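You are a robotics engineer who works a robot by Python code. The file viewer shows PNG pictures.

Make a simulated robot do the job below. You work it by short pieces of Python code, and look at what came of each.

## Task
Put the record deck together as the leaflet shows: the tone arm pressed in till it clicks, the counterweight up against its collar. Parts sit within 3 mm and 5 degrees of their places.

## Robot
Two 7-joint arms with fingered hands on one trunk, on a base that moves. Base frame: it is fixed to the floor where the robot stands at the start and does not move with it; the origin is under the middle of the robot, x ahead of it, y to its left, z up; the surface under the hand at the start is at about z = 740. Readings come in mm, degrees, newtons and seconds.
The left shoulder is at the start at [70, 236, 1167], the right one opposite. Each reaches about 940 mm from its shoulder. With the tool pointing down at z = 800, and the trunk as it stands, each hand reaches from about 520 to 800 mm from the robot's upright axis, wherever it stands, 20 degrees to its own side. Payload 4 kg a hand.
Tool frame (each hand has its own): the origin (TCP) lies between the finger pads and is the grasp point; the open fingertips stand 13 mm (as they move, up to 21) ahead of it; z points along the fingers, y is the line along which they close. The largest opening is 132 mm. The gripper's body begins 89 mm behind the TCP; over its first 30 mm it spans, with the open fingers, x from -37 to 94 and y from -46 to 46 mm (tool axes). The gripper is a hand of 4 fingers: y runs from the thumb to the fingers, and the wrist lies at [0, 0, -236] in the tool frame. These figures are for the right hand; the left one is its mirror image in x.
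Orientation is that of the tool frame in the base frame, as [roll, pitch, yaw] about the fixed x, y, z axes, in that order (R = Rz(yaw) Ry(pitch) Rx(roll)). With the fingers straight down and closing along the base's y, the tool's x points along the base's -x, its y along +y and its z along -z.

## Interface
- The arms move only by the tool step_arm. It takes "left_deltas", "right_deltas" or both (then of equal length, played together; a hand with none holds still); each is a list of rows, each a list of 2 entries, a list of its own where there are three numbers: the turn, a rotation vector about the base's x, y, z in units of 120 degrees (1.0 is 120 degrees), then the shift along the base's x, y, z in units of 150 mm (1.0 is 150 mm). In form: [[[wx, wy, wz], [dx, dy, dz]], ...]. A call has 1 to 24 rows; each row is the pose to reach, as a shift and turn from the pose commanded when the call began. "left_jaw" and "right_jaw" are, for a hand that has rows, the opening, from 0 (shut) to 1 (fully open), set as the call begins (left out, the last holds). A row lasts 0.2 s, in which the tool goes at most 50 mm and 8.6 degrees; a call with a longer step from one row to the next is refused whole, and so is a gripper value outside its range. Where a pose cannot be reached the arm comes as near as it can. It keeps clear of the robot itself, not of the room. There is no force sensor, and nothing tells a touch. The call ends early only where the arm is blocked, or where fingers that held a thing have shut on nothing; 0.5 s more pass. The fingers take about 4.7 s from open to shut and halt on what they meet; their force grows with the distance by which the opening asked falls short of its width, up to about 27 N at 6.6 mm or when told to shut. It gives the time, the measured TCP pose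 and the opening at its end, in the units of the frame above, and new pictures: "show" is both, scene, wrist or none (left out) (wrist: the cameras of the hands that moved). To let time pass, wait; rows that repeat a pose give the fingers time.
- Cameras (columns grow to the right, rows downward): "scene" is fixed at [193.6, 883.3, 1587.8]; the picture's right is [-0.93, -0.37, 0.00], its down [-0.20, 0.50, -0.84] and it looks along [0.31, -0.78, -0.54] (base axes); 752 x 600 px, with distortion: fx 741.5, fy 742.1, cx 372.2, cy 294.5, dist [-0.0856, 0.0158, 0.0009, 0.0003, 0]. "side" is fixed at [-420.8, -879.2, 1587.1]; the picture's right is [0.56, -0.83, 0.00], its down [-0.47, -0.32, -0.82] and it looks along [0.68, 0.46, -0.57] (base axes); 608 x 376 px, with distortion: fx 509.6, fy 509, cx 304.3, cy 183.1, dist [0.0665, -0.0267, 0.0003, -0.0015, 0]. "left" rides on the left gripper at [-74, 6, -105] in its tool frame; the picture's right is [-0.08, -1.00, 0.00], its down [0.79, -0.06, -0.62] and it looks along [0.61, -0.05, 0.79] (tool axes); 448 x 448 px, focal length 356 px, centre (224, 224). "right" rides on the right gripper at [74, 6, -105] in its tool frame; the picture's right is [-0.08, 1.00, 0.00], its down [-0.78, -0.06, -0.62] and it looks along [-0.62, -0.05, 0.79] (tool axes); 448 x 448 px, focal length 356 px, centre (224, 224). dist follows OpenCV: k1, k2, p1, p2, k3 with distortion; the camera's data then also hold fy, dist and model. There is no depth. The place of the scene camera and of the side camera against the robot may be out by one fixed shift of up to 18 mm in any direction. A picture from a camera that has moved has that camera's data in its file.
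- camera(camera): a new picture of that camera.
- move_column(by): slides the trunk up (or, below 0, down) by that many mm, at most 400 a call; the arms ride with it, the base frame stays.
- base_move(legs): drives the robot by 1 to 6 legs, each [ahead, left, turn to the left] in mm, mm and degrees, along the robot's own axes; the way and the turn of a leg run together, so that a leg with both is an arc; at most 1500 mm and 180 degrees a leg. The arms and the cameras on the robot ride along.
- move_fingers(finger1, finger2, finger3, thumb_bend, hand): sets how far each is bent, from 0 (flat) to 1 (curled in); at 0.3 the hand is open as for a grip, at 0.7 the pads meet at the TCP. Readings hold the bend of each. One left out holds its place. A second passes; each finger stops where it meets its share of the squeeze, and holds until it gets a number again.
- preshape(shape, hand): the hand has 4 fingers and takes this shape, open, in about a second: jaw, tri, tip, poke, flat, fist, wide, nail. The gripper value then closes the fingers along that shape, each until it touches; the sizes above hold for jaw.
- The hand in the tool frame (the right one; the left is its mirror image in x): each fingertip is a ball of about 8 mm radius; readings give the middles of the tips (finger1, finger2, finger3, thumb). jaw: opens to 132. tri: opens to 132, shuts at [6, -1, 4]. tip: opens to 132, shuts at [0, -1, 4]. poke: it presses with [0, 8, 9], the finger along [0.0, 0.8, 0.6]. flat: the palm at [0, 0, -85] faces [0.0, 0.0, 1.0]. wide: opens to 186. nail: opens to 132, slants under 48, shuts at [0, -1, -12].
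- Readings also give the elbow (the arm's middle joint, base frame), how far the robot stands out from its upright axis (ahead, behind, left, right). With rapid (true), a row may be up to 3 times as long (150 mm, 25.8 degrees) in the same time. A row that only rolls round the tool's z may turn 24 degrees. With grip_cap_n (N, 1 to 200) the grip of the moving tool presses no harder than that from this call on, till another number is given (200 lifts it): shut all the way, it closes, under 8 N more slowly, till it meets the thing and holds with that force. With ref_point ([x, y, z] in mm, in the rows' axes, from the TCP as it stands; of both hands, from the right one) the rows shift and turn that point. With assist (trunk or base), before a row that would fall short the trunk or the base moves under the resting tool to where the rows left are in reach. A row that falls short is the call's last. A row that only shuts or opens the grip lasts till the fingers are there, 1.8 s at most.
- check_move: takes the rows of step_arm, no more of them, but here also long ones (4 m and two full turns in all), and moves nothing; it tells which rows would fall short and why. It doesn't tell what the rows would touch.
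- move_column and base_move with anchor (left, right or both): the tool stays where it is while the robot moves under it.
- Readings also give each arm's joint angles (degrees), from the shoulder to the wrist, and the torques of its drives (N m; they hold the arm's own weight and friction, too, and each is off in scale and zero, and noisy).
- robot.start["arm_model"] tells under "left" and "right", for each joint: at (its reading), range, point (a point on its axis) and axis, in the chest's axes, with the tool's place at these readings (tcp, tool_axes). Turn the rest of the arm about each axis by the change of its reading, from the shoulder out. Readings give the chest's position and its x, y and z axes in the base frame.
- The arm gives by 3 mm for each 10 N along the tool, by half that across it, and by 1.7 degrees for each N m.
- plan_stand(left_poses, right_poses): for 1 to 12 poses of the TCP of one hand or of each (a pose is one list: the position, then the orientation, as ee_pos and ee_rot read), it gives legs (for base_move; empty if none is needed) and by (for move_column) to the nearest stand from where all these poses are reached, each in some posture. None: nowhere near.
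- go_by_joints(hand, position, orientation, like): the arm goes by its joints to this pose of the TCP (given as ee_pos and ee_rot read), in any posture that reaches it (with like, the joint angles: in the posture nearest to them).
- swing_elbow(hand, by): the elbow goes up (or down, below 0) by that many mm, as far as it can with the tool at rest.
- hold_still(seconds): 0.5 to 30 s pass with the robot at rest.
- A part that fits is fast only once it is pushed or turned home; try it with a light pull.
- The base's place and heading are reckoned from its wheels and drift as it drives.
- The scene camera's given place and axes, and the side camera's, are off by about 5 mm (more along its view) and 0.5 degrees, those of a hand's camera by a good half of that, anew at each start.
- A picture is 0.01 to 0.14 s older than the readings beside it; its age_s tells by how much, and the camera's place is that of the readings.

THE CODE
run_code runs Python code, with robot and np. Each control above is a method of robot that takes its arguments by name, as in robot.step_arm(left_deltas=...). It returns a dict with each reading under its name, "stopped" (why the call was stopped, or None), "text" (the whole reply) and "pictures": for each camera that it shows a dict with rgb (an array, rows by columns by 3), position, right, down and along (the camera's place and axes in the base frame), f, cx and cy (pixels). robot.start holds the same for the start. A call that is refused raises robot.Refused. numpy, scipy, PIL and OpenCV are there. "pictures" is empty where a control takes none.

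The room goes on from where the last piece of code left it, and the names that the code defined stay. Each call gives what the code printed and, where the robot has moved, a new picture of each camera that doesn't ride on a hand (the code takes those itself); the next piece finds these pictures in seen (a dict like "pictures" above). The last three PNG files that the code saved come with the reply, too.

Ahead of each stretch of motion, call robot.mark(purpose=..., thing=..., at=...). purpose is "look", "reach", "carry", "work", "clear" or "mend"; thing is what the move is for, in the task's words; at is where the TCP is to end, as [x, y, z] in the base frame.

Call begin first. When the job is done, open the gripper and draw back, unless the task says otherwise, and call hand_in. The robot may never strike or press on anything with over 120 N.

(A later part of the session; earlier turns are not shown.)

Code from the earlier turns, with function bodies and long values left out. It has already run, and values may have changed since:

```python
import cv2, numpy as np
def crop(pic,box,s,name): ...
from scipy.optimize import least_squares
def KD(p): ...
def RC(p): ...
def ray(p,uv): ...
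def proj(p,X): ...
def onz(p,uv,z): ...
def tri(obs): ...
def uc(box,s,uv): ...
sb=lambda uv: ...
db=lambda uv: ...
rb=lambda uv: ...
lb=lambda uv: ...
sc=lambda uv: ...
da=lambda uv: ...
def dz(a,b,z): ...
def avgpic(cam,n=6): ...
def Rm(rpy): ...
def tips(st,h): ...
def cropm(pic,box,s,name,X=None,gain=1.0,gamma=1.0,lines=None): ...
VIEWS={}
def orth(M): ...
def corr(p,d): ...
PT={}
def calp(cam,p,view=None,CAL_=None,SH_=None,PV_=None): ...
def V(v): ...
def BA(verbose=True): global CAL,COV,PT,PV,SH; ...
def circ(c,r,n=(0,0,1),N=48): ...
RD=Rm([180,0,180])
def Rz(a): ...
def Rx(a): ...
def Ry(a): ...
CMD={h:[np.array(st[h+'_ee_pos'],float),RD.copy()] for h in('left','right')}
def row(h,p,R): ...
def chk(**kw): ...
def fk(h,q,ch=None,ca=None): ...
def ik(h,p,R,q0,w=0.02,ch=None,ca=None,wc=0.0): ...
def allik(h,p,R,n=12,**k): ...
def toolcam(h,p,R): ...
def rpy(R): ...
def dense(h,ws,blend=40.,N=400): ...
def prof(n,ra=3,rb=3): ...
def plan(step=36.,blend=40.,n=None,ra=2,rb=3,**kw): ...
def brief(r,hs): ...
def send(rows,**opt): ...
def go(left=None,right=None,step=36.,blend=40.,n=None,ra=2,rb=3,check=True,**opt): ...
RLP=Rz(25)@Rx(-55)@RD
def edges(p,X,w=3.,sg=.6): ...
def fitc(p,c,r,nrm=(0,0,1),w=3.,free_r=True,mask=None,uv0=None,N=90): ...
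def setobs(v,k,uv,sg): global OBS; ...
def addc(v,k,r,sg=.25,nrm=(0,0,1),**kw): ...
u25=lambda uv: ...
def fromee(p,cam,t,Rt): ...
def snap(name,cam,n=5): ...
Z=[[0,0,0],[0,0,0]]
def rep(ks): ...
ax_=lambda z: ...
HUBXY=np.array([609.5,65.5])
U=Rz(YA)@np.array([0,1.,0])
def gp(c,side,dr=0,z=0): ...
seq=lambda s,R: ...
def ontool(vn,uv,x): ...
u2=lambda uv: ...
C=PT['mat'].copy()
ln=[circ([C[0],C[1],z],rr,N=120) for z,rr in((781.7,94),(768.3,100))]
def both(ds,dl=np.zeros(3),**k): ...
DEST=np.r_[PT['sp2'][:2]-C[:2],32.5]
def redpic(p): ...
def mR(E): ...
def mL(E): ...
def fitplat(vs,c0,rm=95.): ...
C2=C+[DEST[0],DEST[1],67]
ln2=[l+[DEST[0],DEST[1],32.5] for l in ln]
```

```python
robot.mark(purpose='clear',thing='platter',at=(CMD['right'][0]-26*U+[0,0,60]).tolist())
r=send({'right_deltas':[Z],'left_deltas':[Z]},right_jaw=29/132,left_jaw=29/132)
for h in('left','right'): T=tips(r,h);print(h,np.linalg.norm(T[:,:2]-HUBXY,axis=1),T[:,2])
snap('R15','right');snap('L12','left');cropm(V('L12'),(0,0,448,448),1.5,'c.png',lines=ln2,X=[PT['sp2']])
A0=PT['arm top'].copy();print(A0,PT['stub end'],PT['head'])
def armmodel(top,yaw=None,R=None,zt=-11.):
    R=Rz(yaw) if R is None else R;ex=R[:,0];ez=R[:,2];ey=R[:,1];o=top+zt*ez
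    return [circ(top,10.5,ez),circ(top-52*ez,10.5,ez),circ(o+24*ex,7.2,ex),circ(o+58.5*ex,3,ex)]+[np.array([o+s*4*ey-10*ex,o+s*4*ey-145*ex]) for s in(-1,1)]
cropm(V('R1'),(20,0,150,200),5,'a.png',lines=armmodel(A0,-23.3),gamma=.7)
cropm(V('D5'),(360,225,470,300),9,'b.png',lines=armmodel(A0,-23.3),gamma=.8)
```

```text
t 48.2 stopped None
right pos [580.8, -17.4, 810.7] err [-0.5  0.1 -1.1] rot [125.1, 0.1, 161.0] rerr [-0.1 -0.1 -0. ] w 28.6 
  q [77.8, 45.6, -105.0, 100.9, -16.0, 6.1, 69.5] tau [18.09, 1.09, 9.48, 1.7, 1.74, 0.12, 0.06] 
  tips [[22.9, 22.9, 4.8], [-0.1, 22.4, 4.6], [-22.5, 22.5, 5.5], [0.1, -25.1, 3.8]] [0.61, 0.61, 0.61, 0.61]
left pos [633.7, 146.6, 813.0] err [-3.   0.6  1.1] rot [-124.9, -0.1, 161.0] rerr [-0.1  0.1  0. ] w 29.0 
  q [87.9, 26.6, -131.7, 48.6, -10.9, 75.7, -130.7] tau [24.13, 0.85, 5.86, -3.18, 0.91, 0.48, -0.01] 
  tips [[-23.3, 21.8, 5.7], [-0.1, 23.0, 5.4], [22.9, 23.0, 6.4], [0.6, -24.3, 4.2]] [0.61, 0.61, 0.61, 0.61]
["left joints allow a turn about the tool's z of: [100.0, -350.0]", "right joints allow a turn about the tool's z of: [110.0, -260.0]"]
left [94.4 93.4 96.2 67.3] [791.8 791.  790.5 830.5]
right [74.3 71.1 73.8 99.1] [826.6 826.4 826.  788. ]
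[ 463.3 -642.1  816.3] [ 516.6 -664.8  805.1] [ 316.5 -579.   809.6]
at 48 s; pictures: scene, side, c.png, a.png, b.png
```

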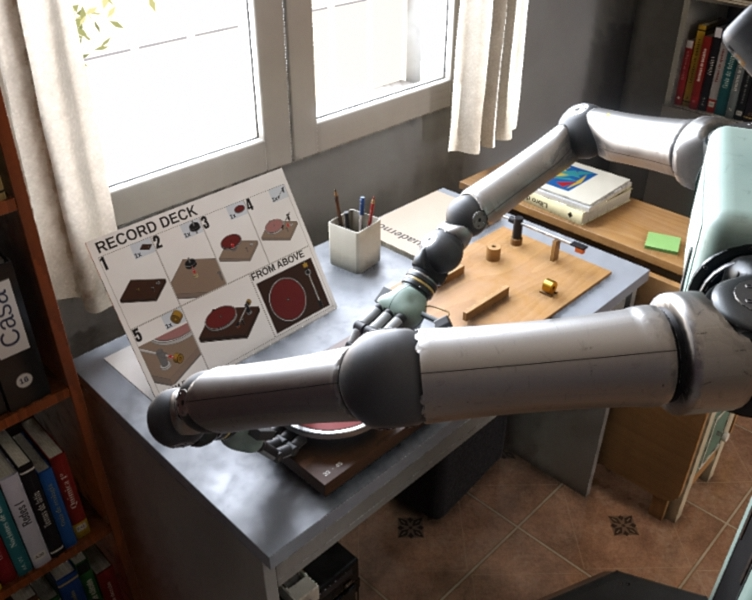

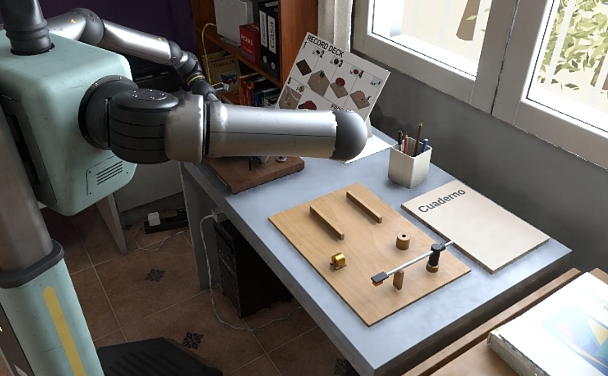

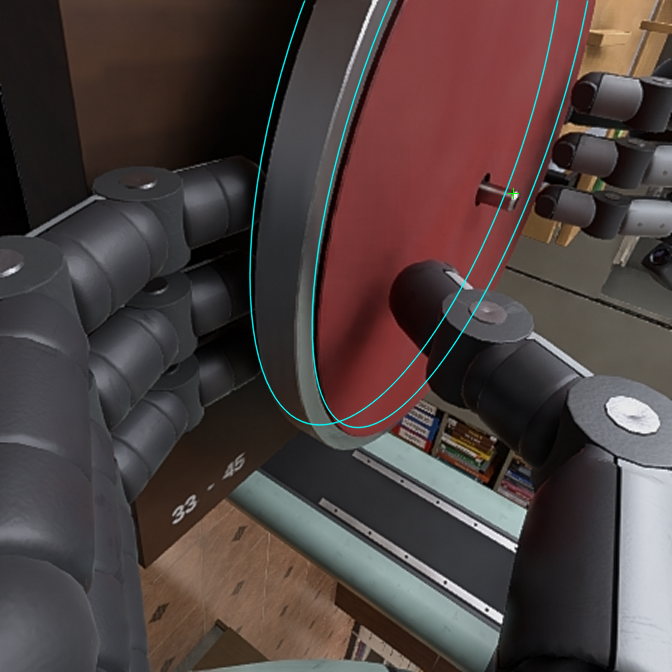

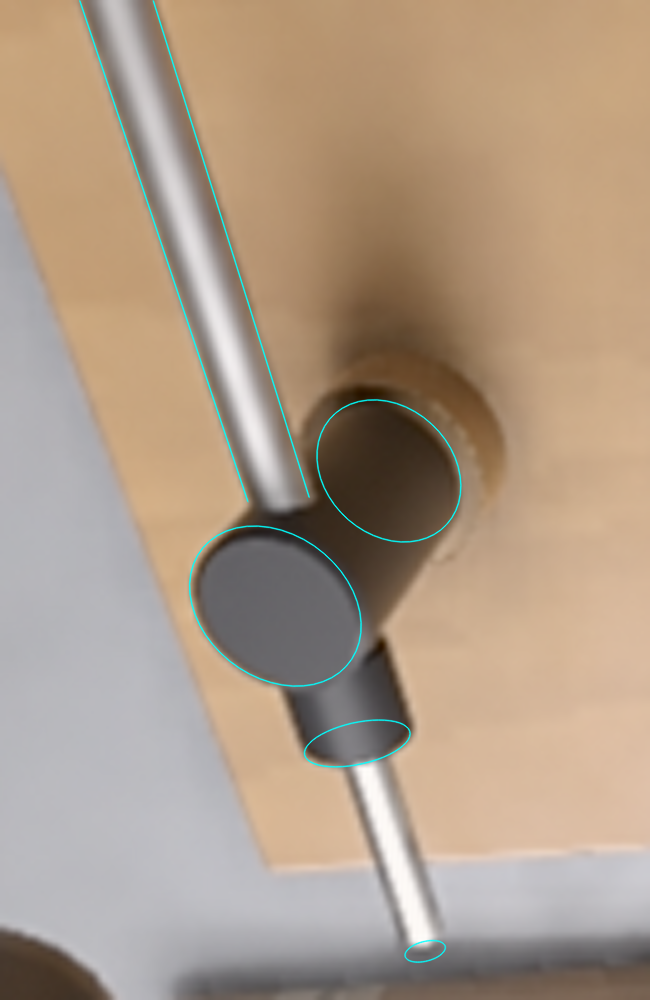

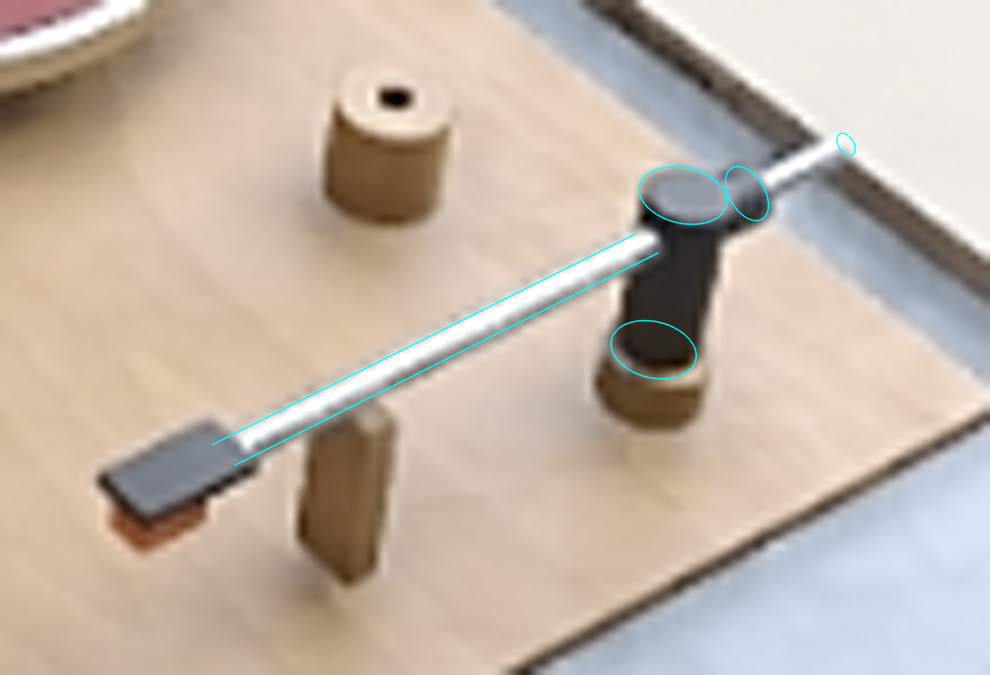

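```python
cr,cl=CMD['right'][0].copy(),CMD['left'][0].copy()
r=go(right=[(cr-26*U+[0,0,1.5],),(cr-40*U+[0,0,65],)],left=[(cl+28*U-[0,0,.5],),(cl+42*U+[0,0,55],)],step=20,blend=10,ra=4,rb=0)
RA=Rz(-19.6)@RD
GA=A0+Rz(-19.6)@np.array([-0.5,1.2,0]);GA[2]=810.5
robot.mark(purpose='reach',thing='tone arm',at=GA.tolist())
r=go(right=[([545,-170,905],Rz(-19)@Rx(44)@RD),([GA[0],GA[1],895],RA),([GA[0],GA[1],850],RA)],left=[([600,250,890],RLP)],right_jaw=44/132,step=42,blend=50,ra=1)
v=snap('R16','right');cropm(v,(0,0,448,448),2,'a.png',lines=armmodel(A0,-23.3),X=tips(r,'right'),gamma=.8)
v=snap('S7','scene');cropm(v,(220,310,480,500),4,'b.png',lines=ln2,X=[PT['sp2']]);snap('D7','side')
```

```text
t 50.1 stopped None
left pos [650.4, 185.9, 869.3] err [0.  0.2 2.4] rot [-124.8, -0.2, 161.1] rerr [-0.1  0.3  0.1] w 29.0 
  q [93.3, 28.5, -134.2, 46.6, -10.9, 82.5, -129.2] tau [23.09, -0.3, 5.69, -4.53, 0.94, 0.6, 0.02] 
  tips [[-23.3, 21.8, 5.7], [-0.1, 23.0, 5.4], [22.9, 23.0, 6.4], [0.6, -24.3, 4.2]] [0.61, 0.61, 0.61, 0.61]
right pos [567.5, -56.4, 875.4] err [-0.7 -1.1 -1.4] rot [125.2, 0.0, 161.0] rerr [-0.2  0.1  0. ] w 28.6 
  q [85.1, 54.4, -103.7, 109.3, -21.6, 8.5, 73.0] tau [17.05, 1.56, 10.19, 0.31, 1.62, 0.24, -0.02] 
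  tips [[22.9, 22.9, 4.8], [-0.1, 22.4, 4.6], [-22.5, 22.5, 5.5], [0.1, -25.1, 3.8]] [0.61, 0.61, 0.61, 0.61]
["left joints allow a turn about the tool's z of: [100.0, -340.0]", "right joints allow a turn about the tool's z of: [100.0, -260.0]"]
t 54.9 stopped None
left pos [597.6, 250.1, 890.1] err [-2.4  0.1  0.1] rot [-125.1, -0.1, -154.9] rerr [0.  0.1 0.1] w 29.0 
  q [101.1, 69.4, -122.0, 99.1, -18.7, 29.2, -112.4] tau [14.74, -2.41, 9.14, 0.0, 1.67, 0.29, -0.01] 
  tips [[-23.3, 21.8, 5.7], [-0.1, 23.0, 5.4], [22.9, 23.0, 6.4], [0.6, -24.3, 4.2]] [0.61, 0.61, 0.61, 0.61]
right pos [463.0, -642.2, 850.7] err [-0.2 -1.4  0.7] rot [-179.9, -0.1, 160.4] rerr [-0.1  0.1  0. ] w 42.6 
  q [119.0, 72.6, -133.3, 70.2, -78.2, 12.9, 15.4] tau [12.75, -8.59, 7.54, -1.94, -0.03, -0.14, 0.04] 
  tips [[22.7, 30.4, 6.1], [0.4, 30.3, 4.1], [-23.5, 30.4, 5.5], [0.2, -32.0, 4.0]] [0.57, 0.57, 0.57, 0.57]
["left joints allow a turn about the tool's z of: [60.0, -290.0]", "right joints allow a turn about the tool's z of: [160.0, -190.0]"]
at 55 s; pictures: scene, side, a.png, b.png
```

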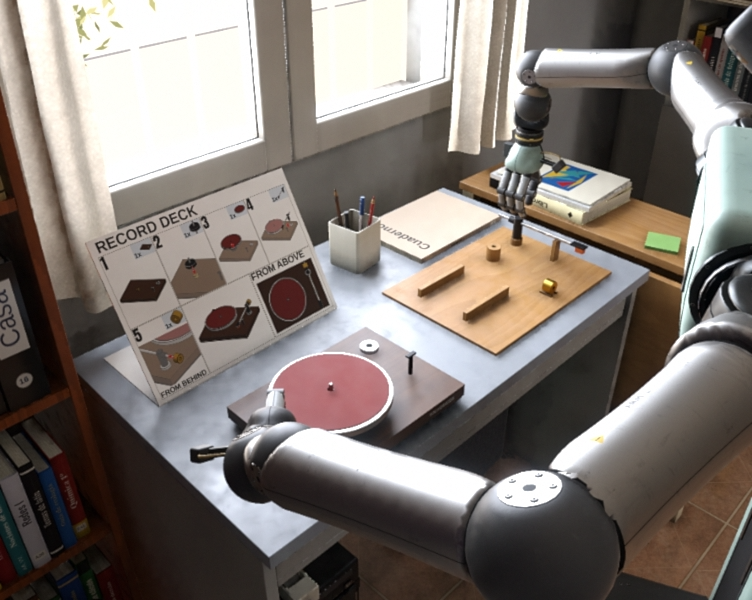

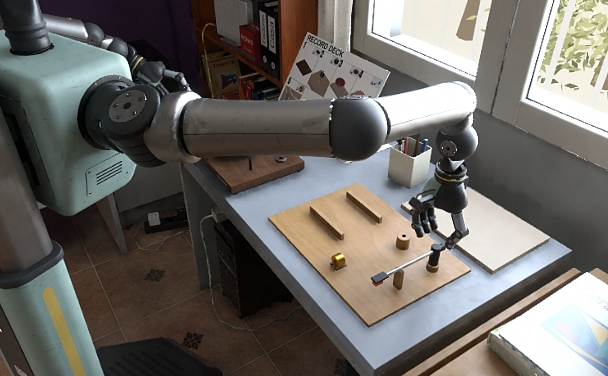

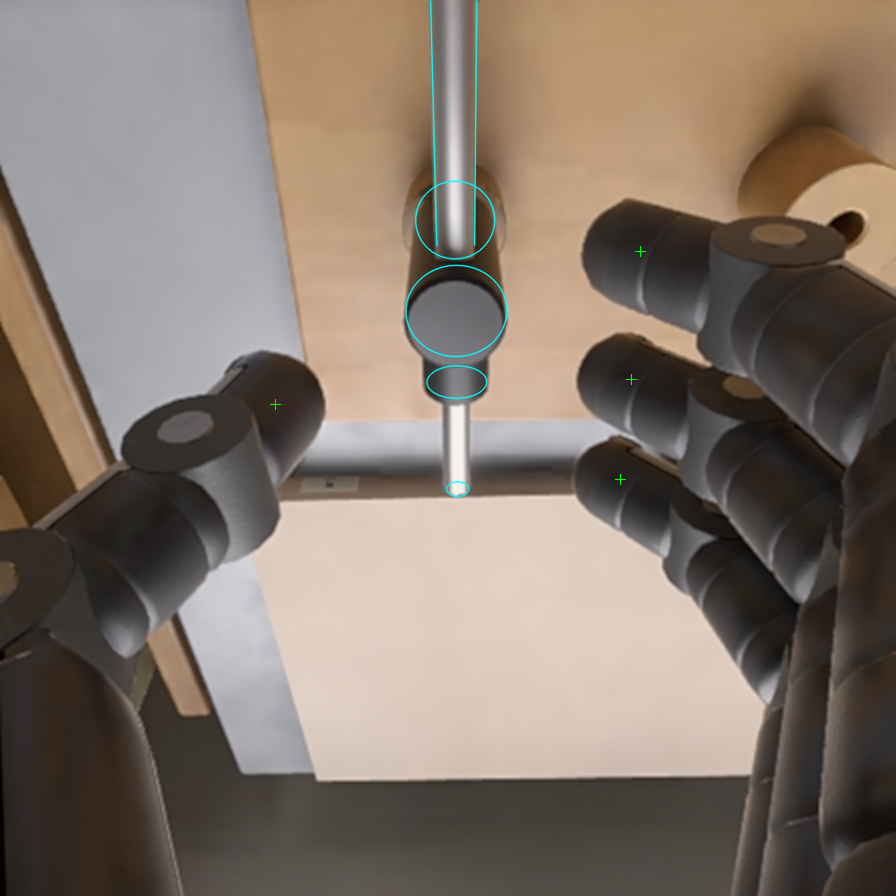

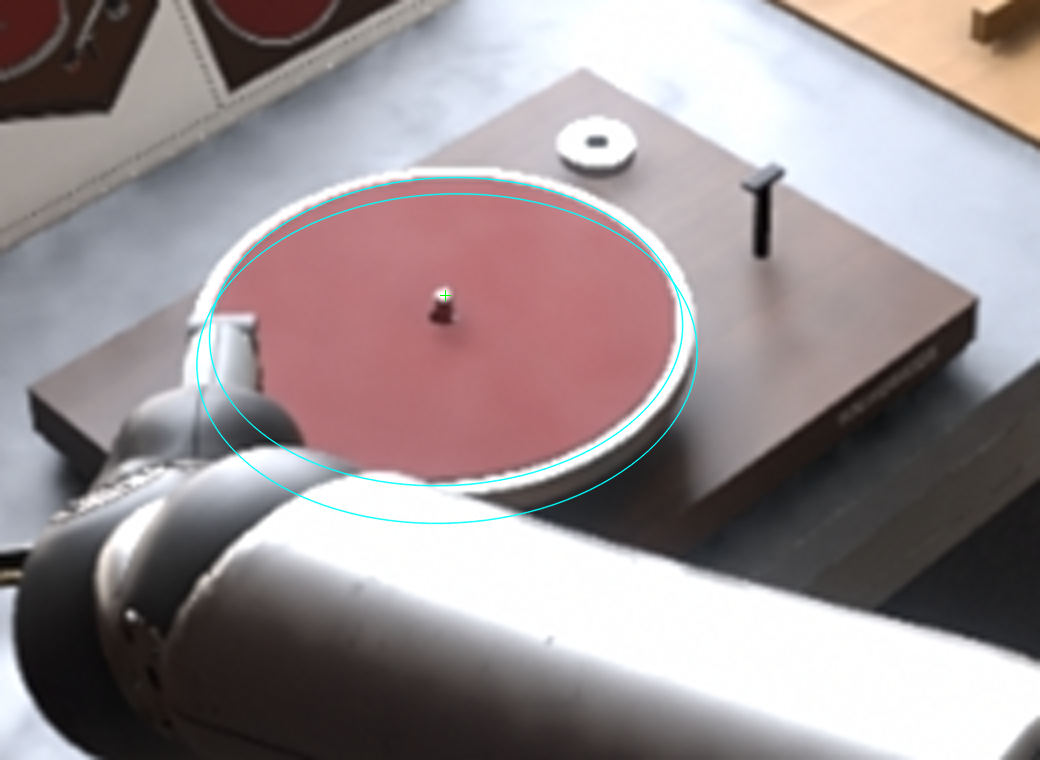

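```python
setobs('R16','arm top',u2((456,324)),.4);setobs('R16','stub end',u2((457,490)),.5);setobs('R1','arm top',uc((20,0),5,(277,611)),.4);setobs('R16','nb3',u2((316,780)),.5)
BA(False);rep(['arm top','stub end'])
A0=PT['arm top'].copy()
GA=A0+Rz(-19.6)@np.array([-0.7,1.2,0]);GA[2]=PT['stub end'][2]+5.3;print(GA)
r=go(right=[(GA-[0,-0.7,0.6],RA)],step=14,ra=1)
v=snap('R17','right');cropm(v,(0,0,448,448),2,'a.png',lines=armmodel(A0,-23.3),X=tips(r,'right'),gamma=.8)
```

```text
{'right': array([-1.43, -0.37,  7.65, -0.22,  0.03, -0.04]), 'left': array([ 1.48,  3.03,  0.78, -0.31,  0.24,  0.16])}
{'R3': [-0.1, -0.59, -0.01, 0.02, -0.0, -0.0], 'R5': [-0.04, -0.3, -0.04, 0.02, -0.0, 0.0], 'L2': [0.23, 0.33, 0.07, -0.04, 0.03, 0.01], 'R7': [0.03, 0.11, 0.03, -0.01, 0.0, 0.0], 'L4': [0.04, 0.06, -0.0, -0.0, 0.01, 0.0], 'R8': [-0.22, 0.45, 0.19, -0.03, -0.02, -0.0], 'L5': [0.02, -0.0, 0.09, 0.0, 0.0, 0.01], 'R16': [0.07, -0.97, -0.17, 0.05, 0.03, -0.01]}
arm top [463.83, -642.1, 817.16] {'S': (0.7, 0.4), 'D': (0.1, -0.3), 'R0': (0.1, 1.4), 'R16': (-0.0, -0.4), 'R1': (-0.1, 0.3)}
stub end [516.78, -664.93, 804.75] {'S': (-0.4, 0.1), 'D': (0.0, -0.2), 'R0': (-0.1, -0.8), 'R1': (0.3, -0.3), 'R16': (-0.1, 0.5)}
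[ 463.6 -640.7  810.1]
t 56.4 stopped None
right pos [463.6, -640.0, 809.2] err [ 0.   0.  -0.3] rot [-179.9, -0.1, 160.4] rerr [-0.1  0.1  0. ] w 42.6 
  q [108.8, 72.8, -127.3, 69.4, -73.7, 11.7, 16.2] tau [14.05, -5.52, 7.13, -1.0, 0.06, -0.22, 0.12] 
  tips [[22.7, 30.4, 6.1], [0.4, 30.3, 4.1], [-23.5, 30.4, 5.5], [0.2, -32.0, 4.0]] [0.57, 0.57, 0.57, 0.57]
["right joints allow a turn about the tool's z of: [160.0, -190.0]"]
at 56 s; pictures: scene, side, a.png
```

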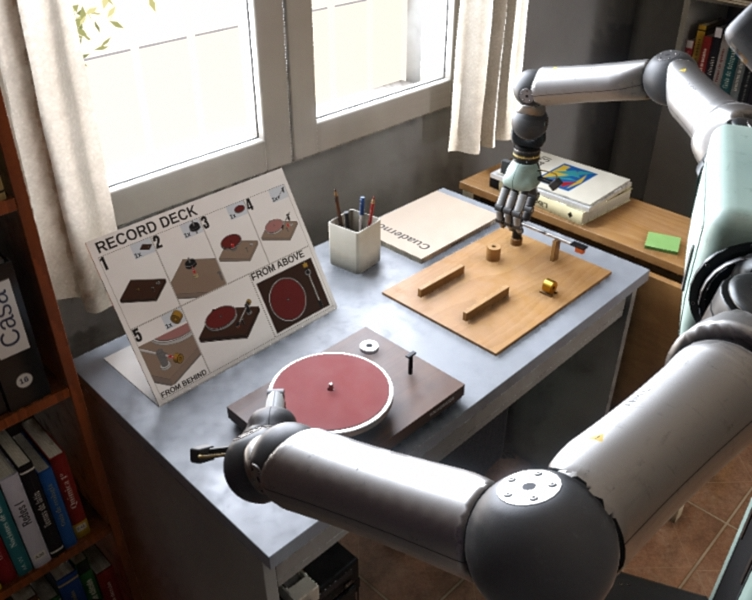

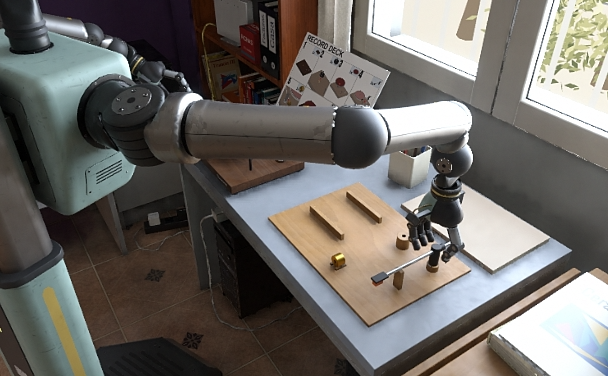

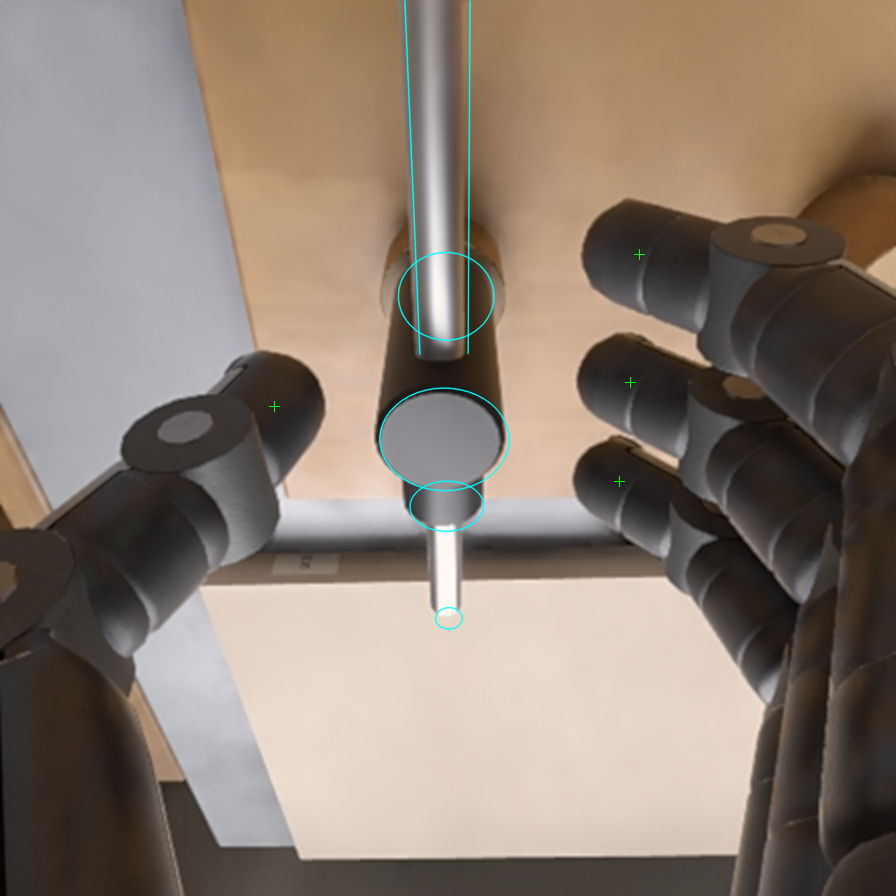

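```python
r=send({'right_deltas':[Z]},right_jaw=0,grip_cap_n=24)
v=snap('R18','right');cropm(v,(0,0,448,448),2,'a.png',lines=armmodel(A0,-23.3,zt=-12.3),X=tips(r,'right'),gamma=.8)
v=snap('D8','side');cropm(v,(360,215,470,300),9,'b.png',lines=armmodel(A0,-23.3,zt=-12.3),gamma=.8)
```

```text
t 58.4 stopped None
right pos [463.6, -639.8, 809.0] err [ 0.   0.2 -0.5] rot [-179.9, -0.1, 160.4] rerr [-0.1  0.1  0. ] w 13.9 
  q [108.8, 72.8, -127.3, 69.5, -73.6, 11.8, 16.2] tau [13.09, -5.59, 7.5, -2.64, 0.02, -0.3, 0.0] 
  tips [[22.6, 9.9, 5.5], [0.1, 17.4, 5.6], [-23.2, 14.7, 4.7], [0.0, -15.7, 3.5]] [0.69, 0.65, 0.67, 0.65]
["right joints allow a turn about the tool's z of: [160.0, -190.0]"]
at 58 s; pictures: scene, side, a.png, b.png
```

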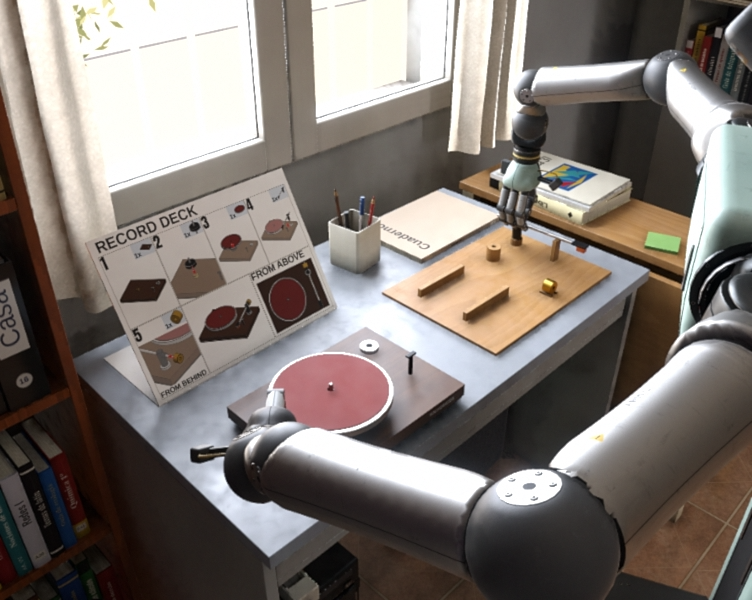

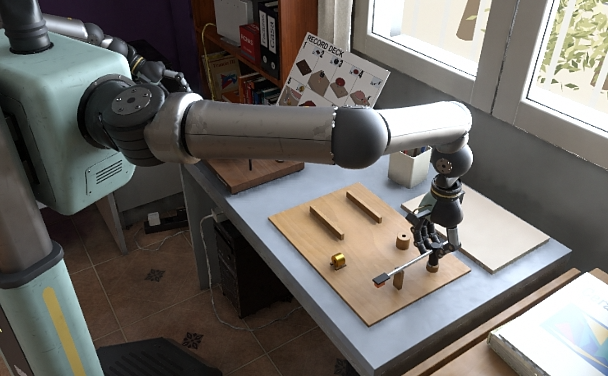

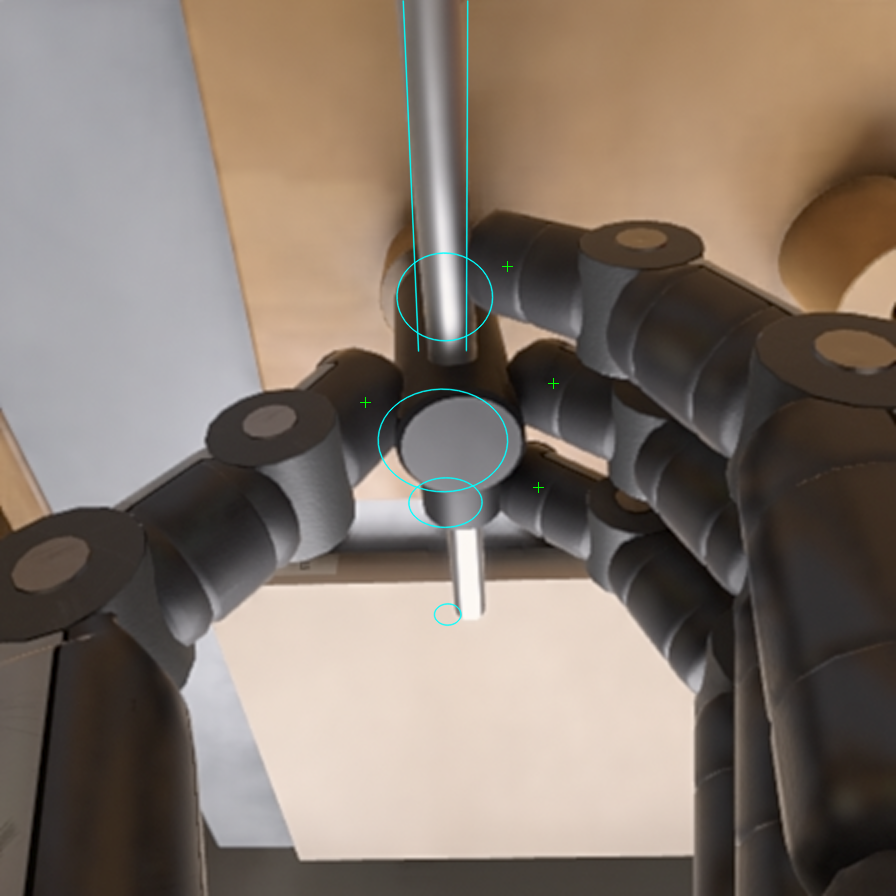

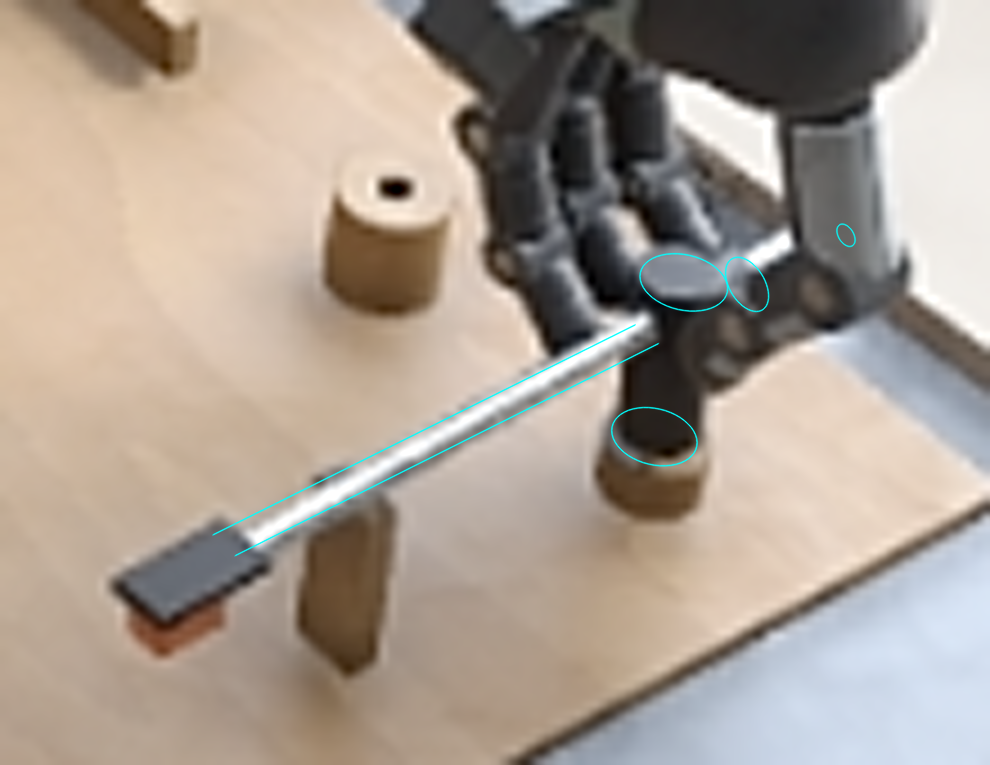

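```python
SK=PT['socket'].copy()
robot.mark(purpose='carry',thing='tone arm',at=[SK[0],SK[1],831])
c=CMD['right'][0].copy();RB=Rz(-22)@Rx(2)@RD
r=go(right=[(c+[0,0,80],RA),([SK[0]-8,SK[1]-26,872],RB)],step=38,blend=45,ra=5,rb=3)
v=snap('R19','right');cropm(v,(0,0,448,448),2.5,'a.png',X=[SK,PT['rest top'],PT['pl BR']],gamma=.7)
v=snap('D9','side');cropm(v,(220,95,330,185),9,'b.png',gamma=.7)
v=snap('S9','scene');cropm(v,(335,270,475,390),8,'c.png',gamma=.8)
```

```text
t 63.6 stopped None
right pos [605.1, -131.1, 873.3] err [-0.5  0.4  1.3] rot [177.9, -0.1, 158.3] rerr [0.1 0.1 0.3] w 13.1 
  q [107.3, 21.1, -116.3, 82.1, -70.1, 18.9, 82.6] tau [23.7, -0.02, 8.13, -2.54, 0.05, -0.23, 0.1] 
  tips [[22.6, 9.9, 5.5], [-0.2, 16.1, 5.3], [-23.8, 12.6, 4.6], [-0.6, -17.5, 2.8]] [0.69, 0.65, 0.67, 0.65]
["right joints allow a turn about the tool's z of: [90.0, -270.0]"]
at 64 s; pictures: scene, side, a.png, b.png, c.png
```

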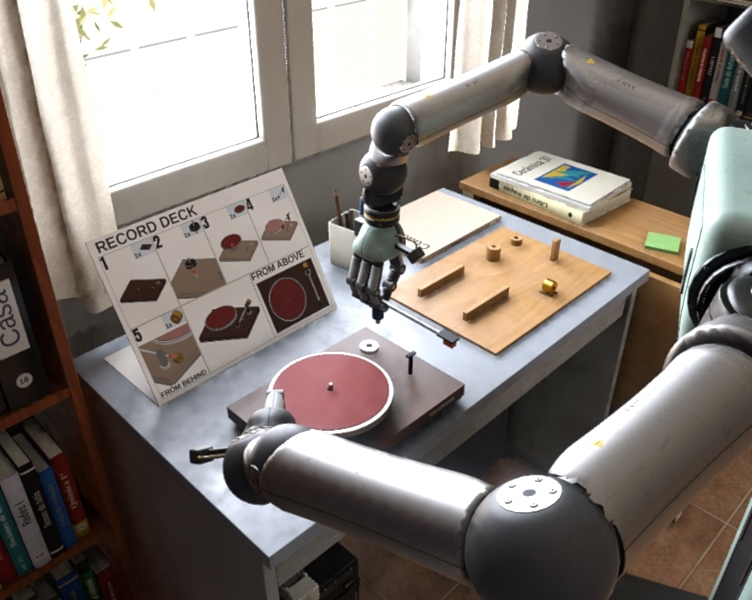

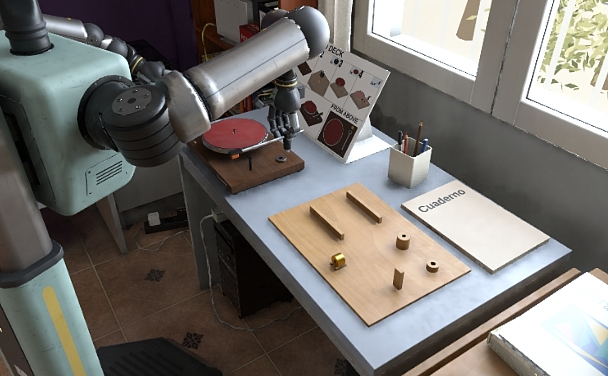

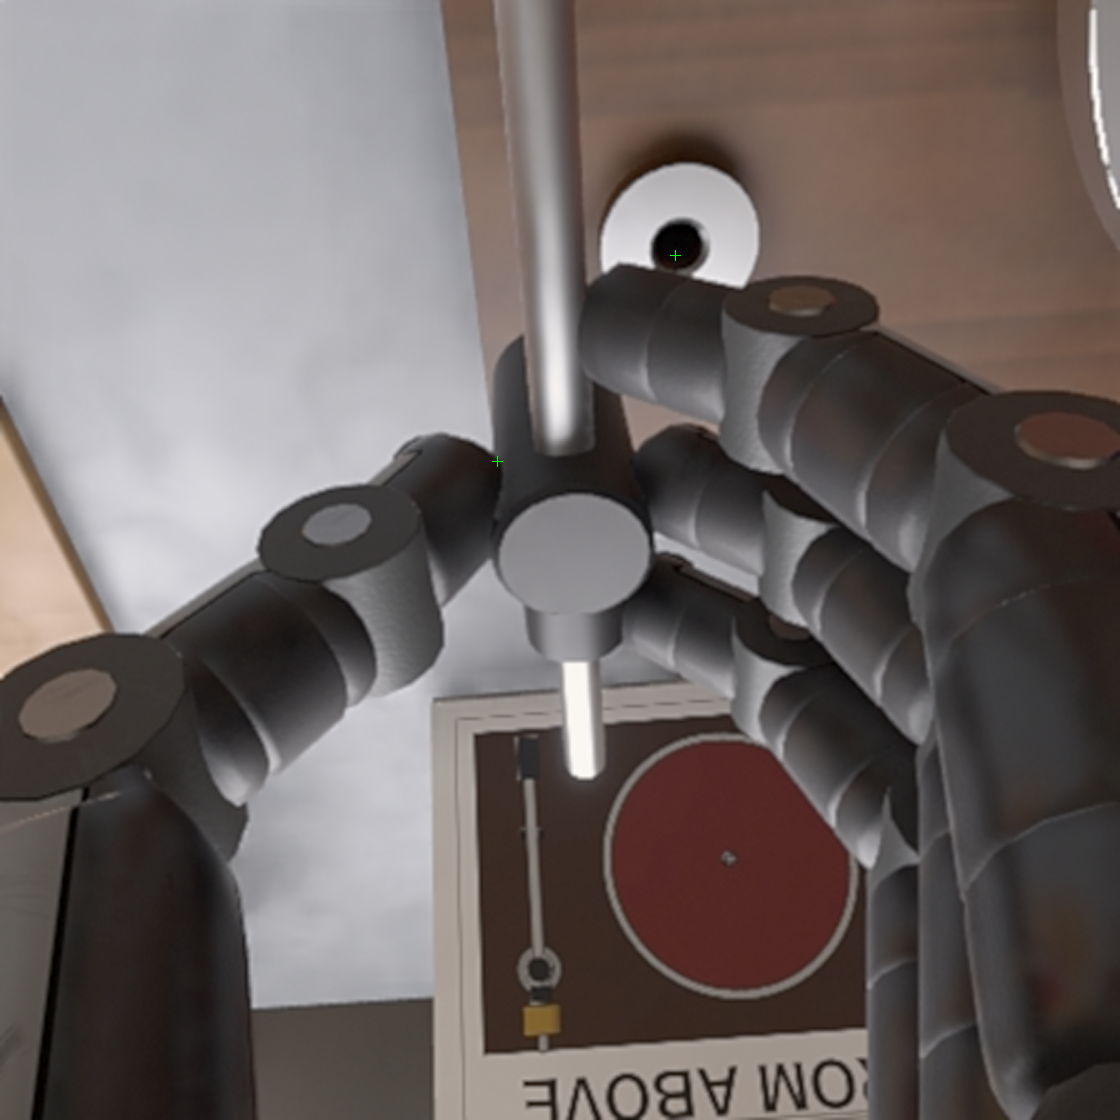

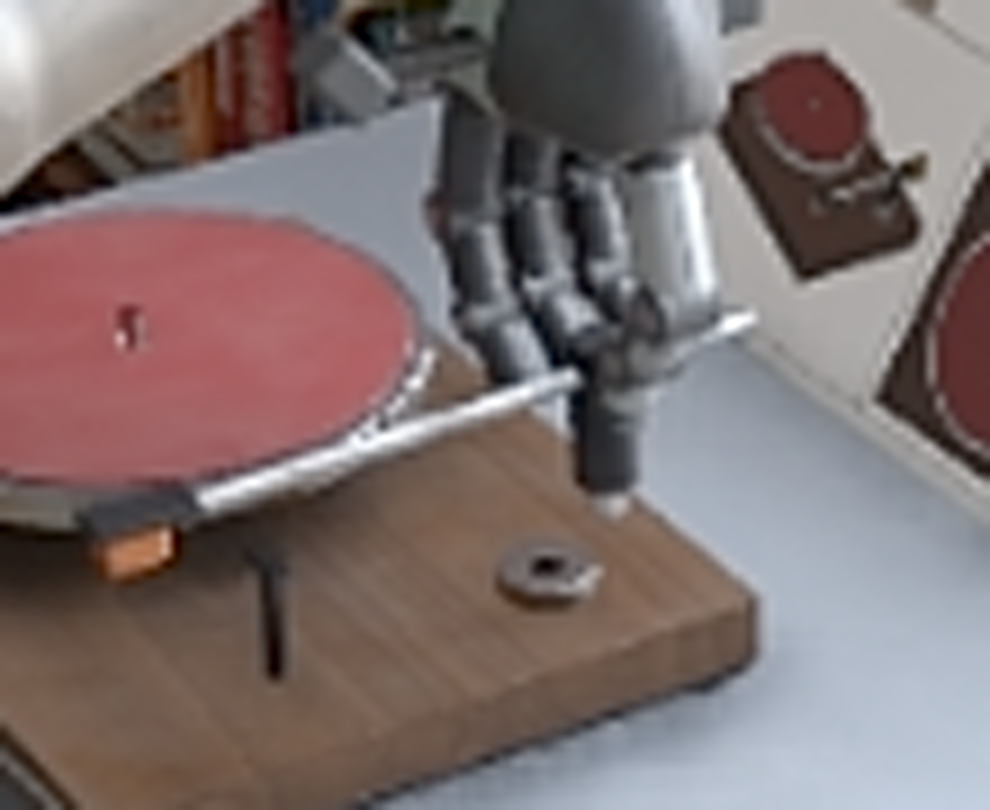

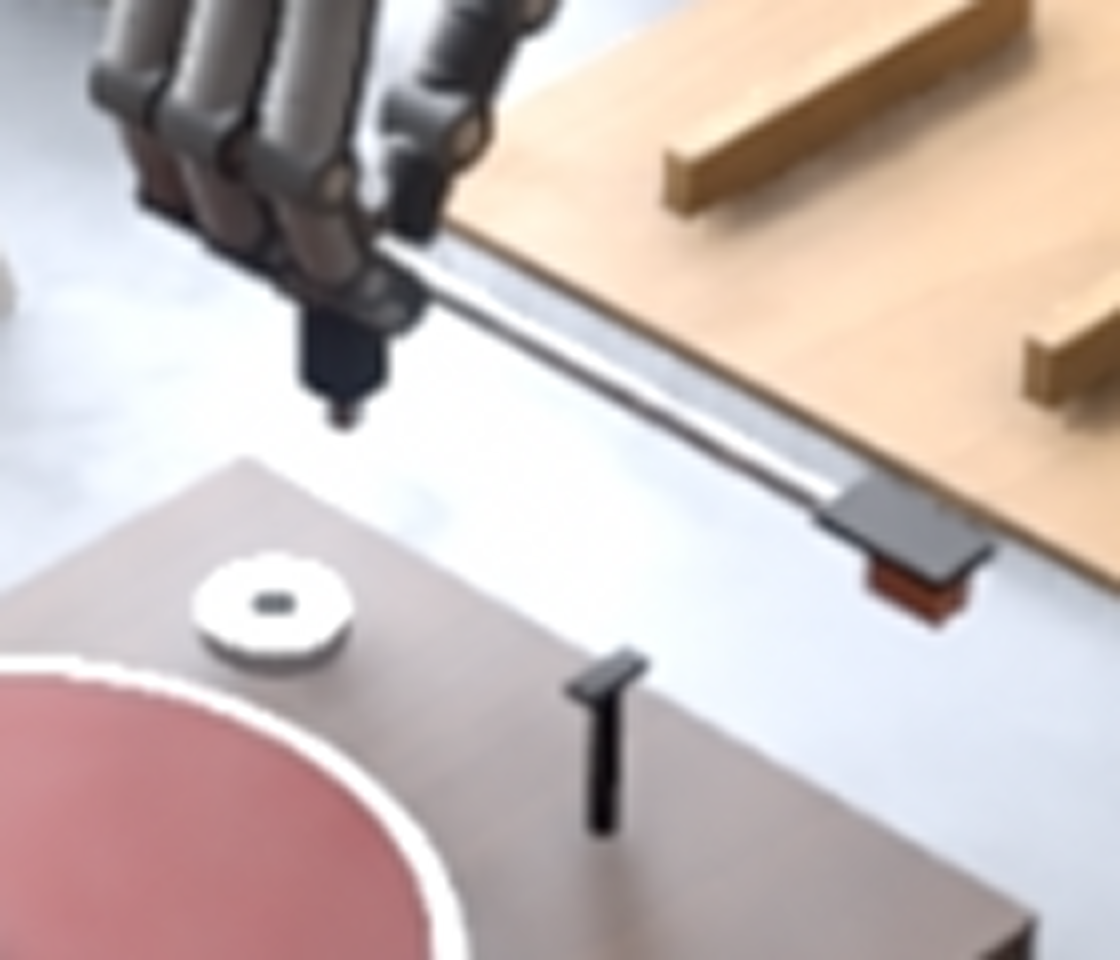

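```python
v=V('R19')
sk_uv=fitc(v,SK,17,uv0=u25((679,246)),w=2,mask=lambda E,X:(E[:,1]<102)|((E[:,0]>298)&(E[:,1]<111)));print(sk_uv[:4])
print(fitc(v,SK,6,uv0=u25((680,246)),w=1.5,mask=lambda E,X:(E[:,1]<107))[:4])
t19,R19=VIEWS['R19'][1]['ee']
top_uv=fitc(v,t19+[0,0,8],10,uv0=u25((574,557)),w=2);print(top_uv[:4])
print('R17 top',fitc(V('R17'),A0,10,uv0=u2((441,443)),w=2)[:4])
def cyl_sil(p,a,b,r,N=20):
    d=(b-a)/np.linalg.norm(b-a);w=p['position']-a;w=w-d*(w@d);Dn=np.linalg.norm(w);w/=Dn;s=np.cross(d,w);k=r/Dn
    T=np.linspace(0,1,N)[:,None];return [a+T*(b-a)+r*(k*w+sg*np.sqrt(1-k*k)*s) for sg in(-1,1)]
ZT=-12.3
def armlines(p,top,R,Lb=54,Lp=67):
    f=lambda x:top+R@np.array(x,float)
    return [circ(top,10,R[:,2]),circ(f([0,0,-Lb]),10,R[:,2]),circ(f([0,0,-Lp]),4.5,R[:,2]),circ(f([24,0,ZT]),7.2,R[:,0]),circ(f([57.7,0,ZT]),3,R[:,0])]+cyl_sil(p,f([-10,0,ZT]),f([-145,0,ZT]),4)+cyl_sil(p,top,f([0,0,-Lb]),10)+[np.array([f(x) for x in HEAD+HEAD[:1]])]
Ra0=Rz(-23.3)
hs=[tri([(V('S'),uc((470,205),8,a)),(V('D'),uc((320,210),8,b_))])[0] for a,b_ in[((805,315),(507,493)),((843,290),(549,530)),((941,337),(451,581)),((908,354),(407,543))]]
print([Ra0.T@(h-A0) for h in hs])
HEAD=[[-144,9,-8],[-144,-9,-8],[-176,-9,-8],[-176,9,-8]]
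s9=lambda uv:uc((335,270),8,uv);d9=lambda uv:uc((220,95),9,uv)
print('peg',tri([(V('S9'),s9((343,421))),(V('D9'),d9((613,510)))]),'head',tri([(V('S9'),s9((906,530))),(V('D9'),d9((138,510)))]),'socket',tri([(V('S9'),s9((273,603))),(V('D9'),d9((547,566)))]),'rest',tri([(V('S9'),s9((607,673))),(V('D9'),d9((267,562)))]),PT['rest top'])
Rin=Rz(-22.7)@Rx(-.5);top=t19+[.5,.3,8]
cropm(V('R19'),(150,0,320,330),3.5,'a.png',lines=armlines(v,top,Rin),gamma=.6)
cropm(V('R17'),(150,0,320,330),3.5,'b.png',lines=armlines(V('R17'),A0,Ra0),gamma=.6)
cropm(V('S9'),(335,270,475,390),8,'c.png',lines=armlines(V('S9'),top,Rin),gamma=.8)
```

```text
(array([271.3,  98.7]), np.float64(16.83), 0.09, 53)
(array([271.6,  98.9]), np.float64(6.32), 0.08, 60)
(array([229.5, 222.7]), np.float64(9.78), 0.15, 83)
R17 top (array([219.4, 221.2]), np.float64(9.78), 0.11, 76)
[array([-143.4,    7.8,   -9.1]), array([-144.1,   -9.7,   -7.6]), array([-175.9,   -8.8,   -9.3]), array([-176.4,    7.8,   -8.7])]
peg (array([ 608.5, -134.3,  817.1]), [array([-0.1, -0.2]), array([-0.1,  0.1])]) head (array([459.4, -69.5, 870.9]), [array([0.1, 0.1]), array([ 0.1, -0.1])]) socket (array([ 612.8, -104.7,  784.4]), [array([0.2, 0.3]), array([ 0.1, -0.2])]) rest (array([520.5, -64.9, 819.7]), [array([0.2, 0.2]), array([ 0.1, -0.1])]) [520.9 -64.9 819.8]
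at 64 s; pictures: a.png, b.png, c.png
```

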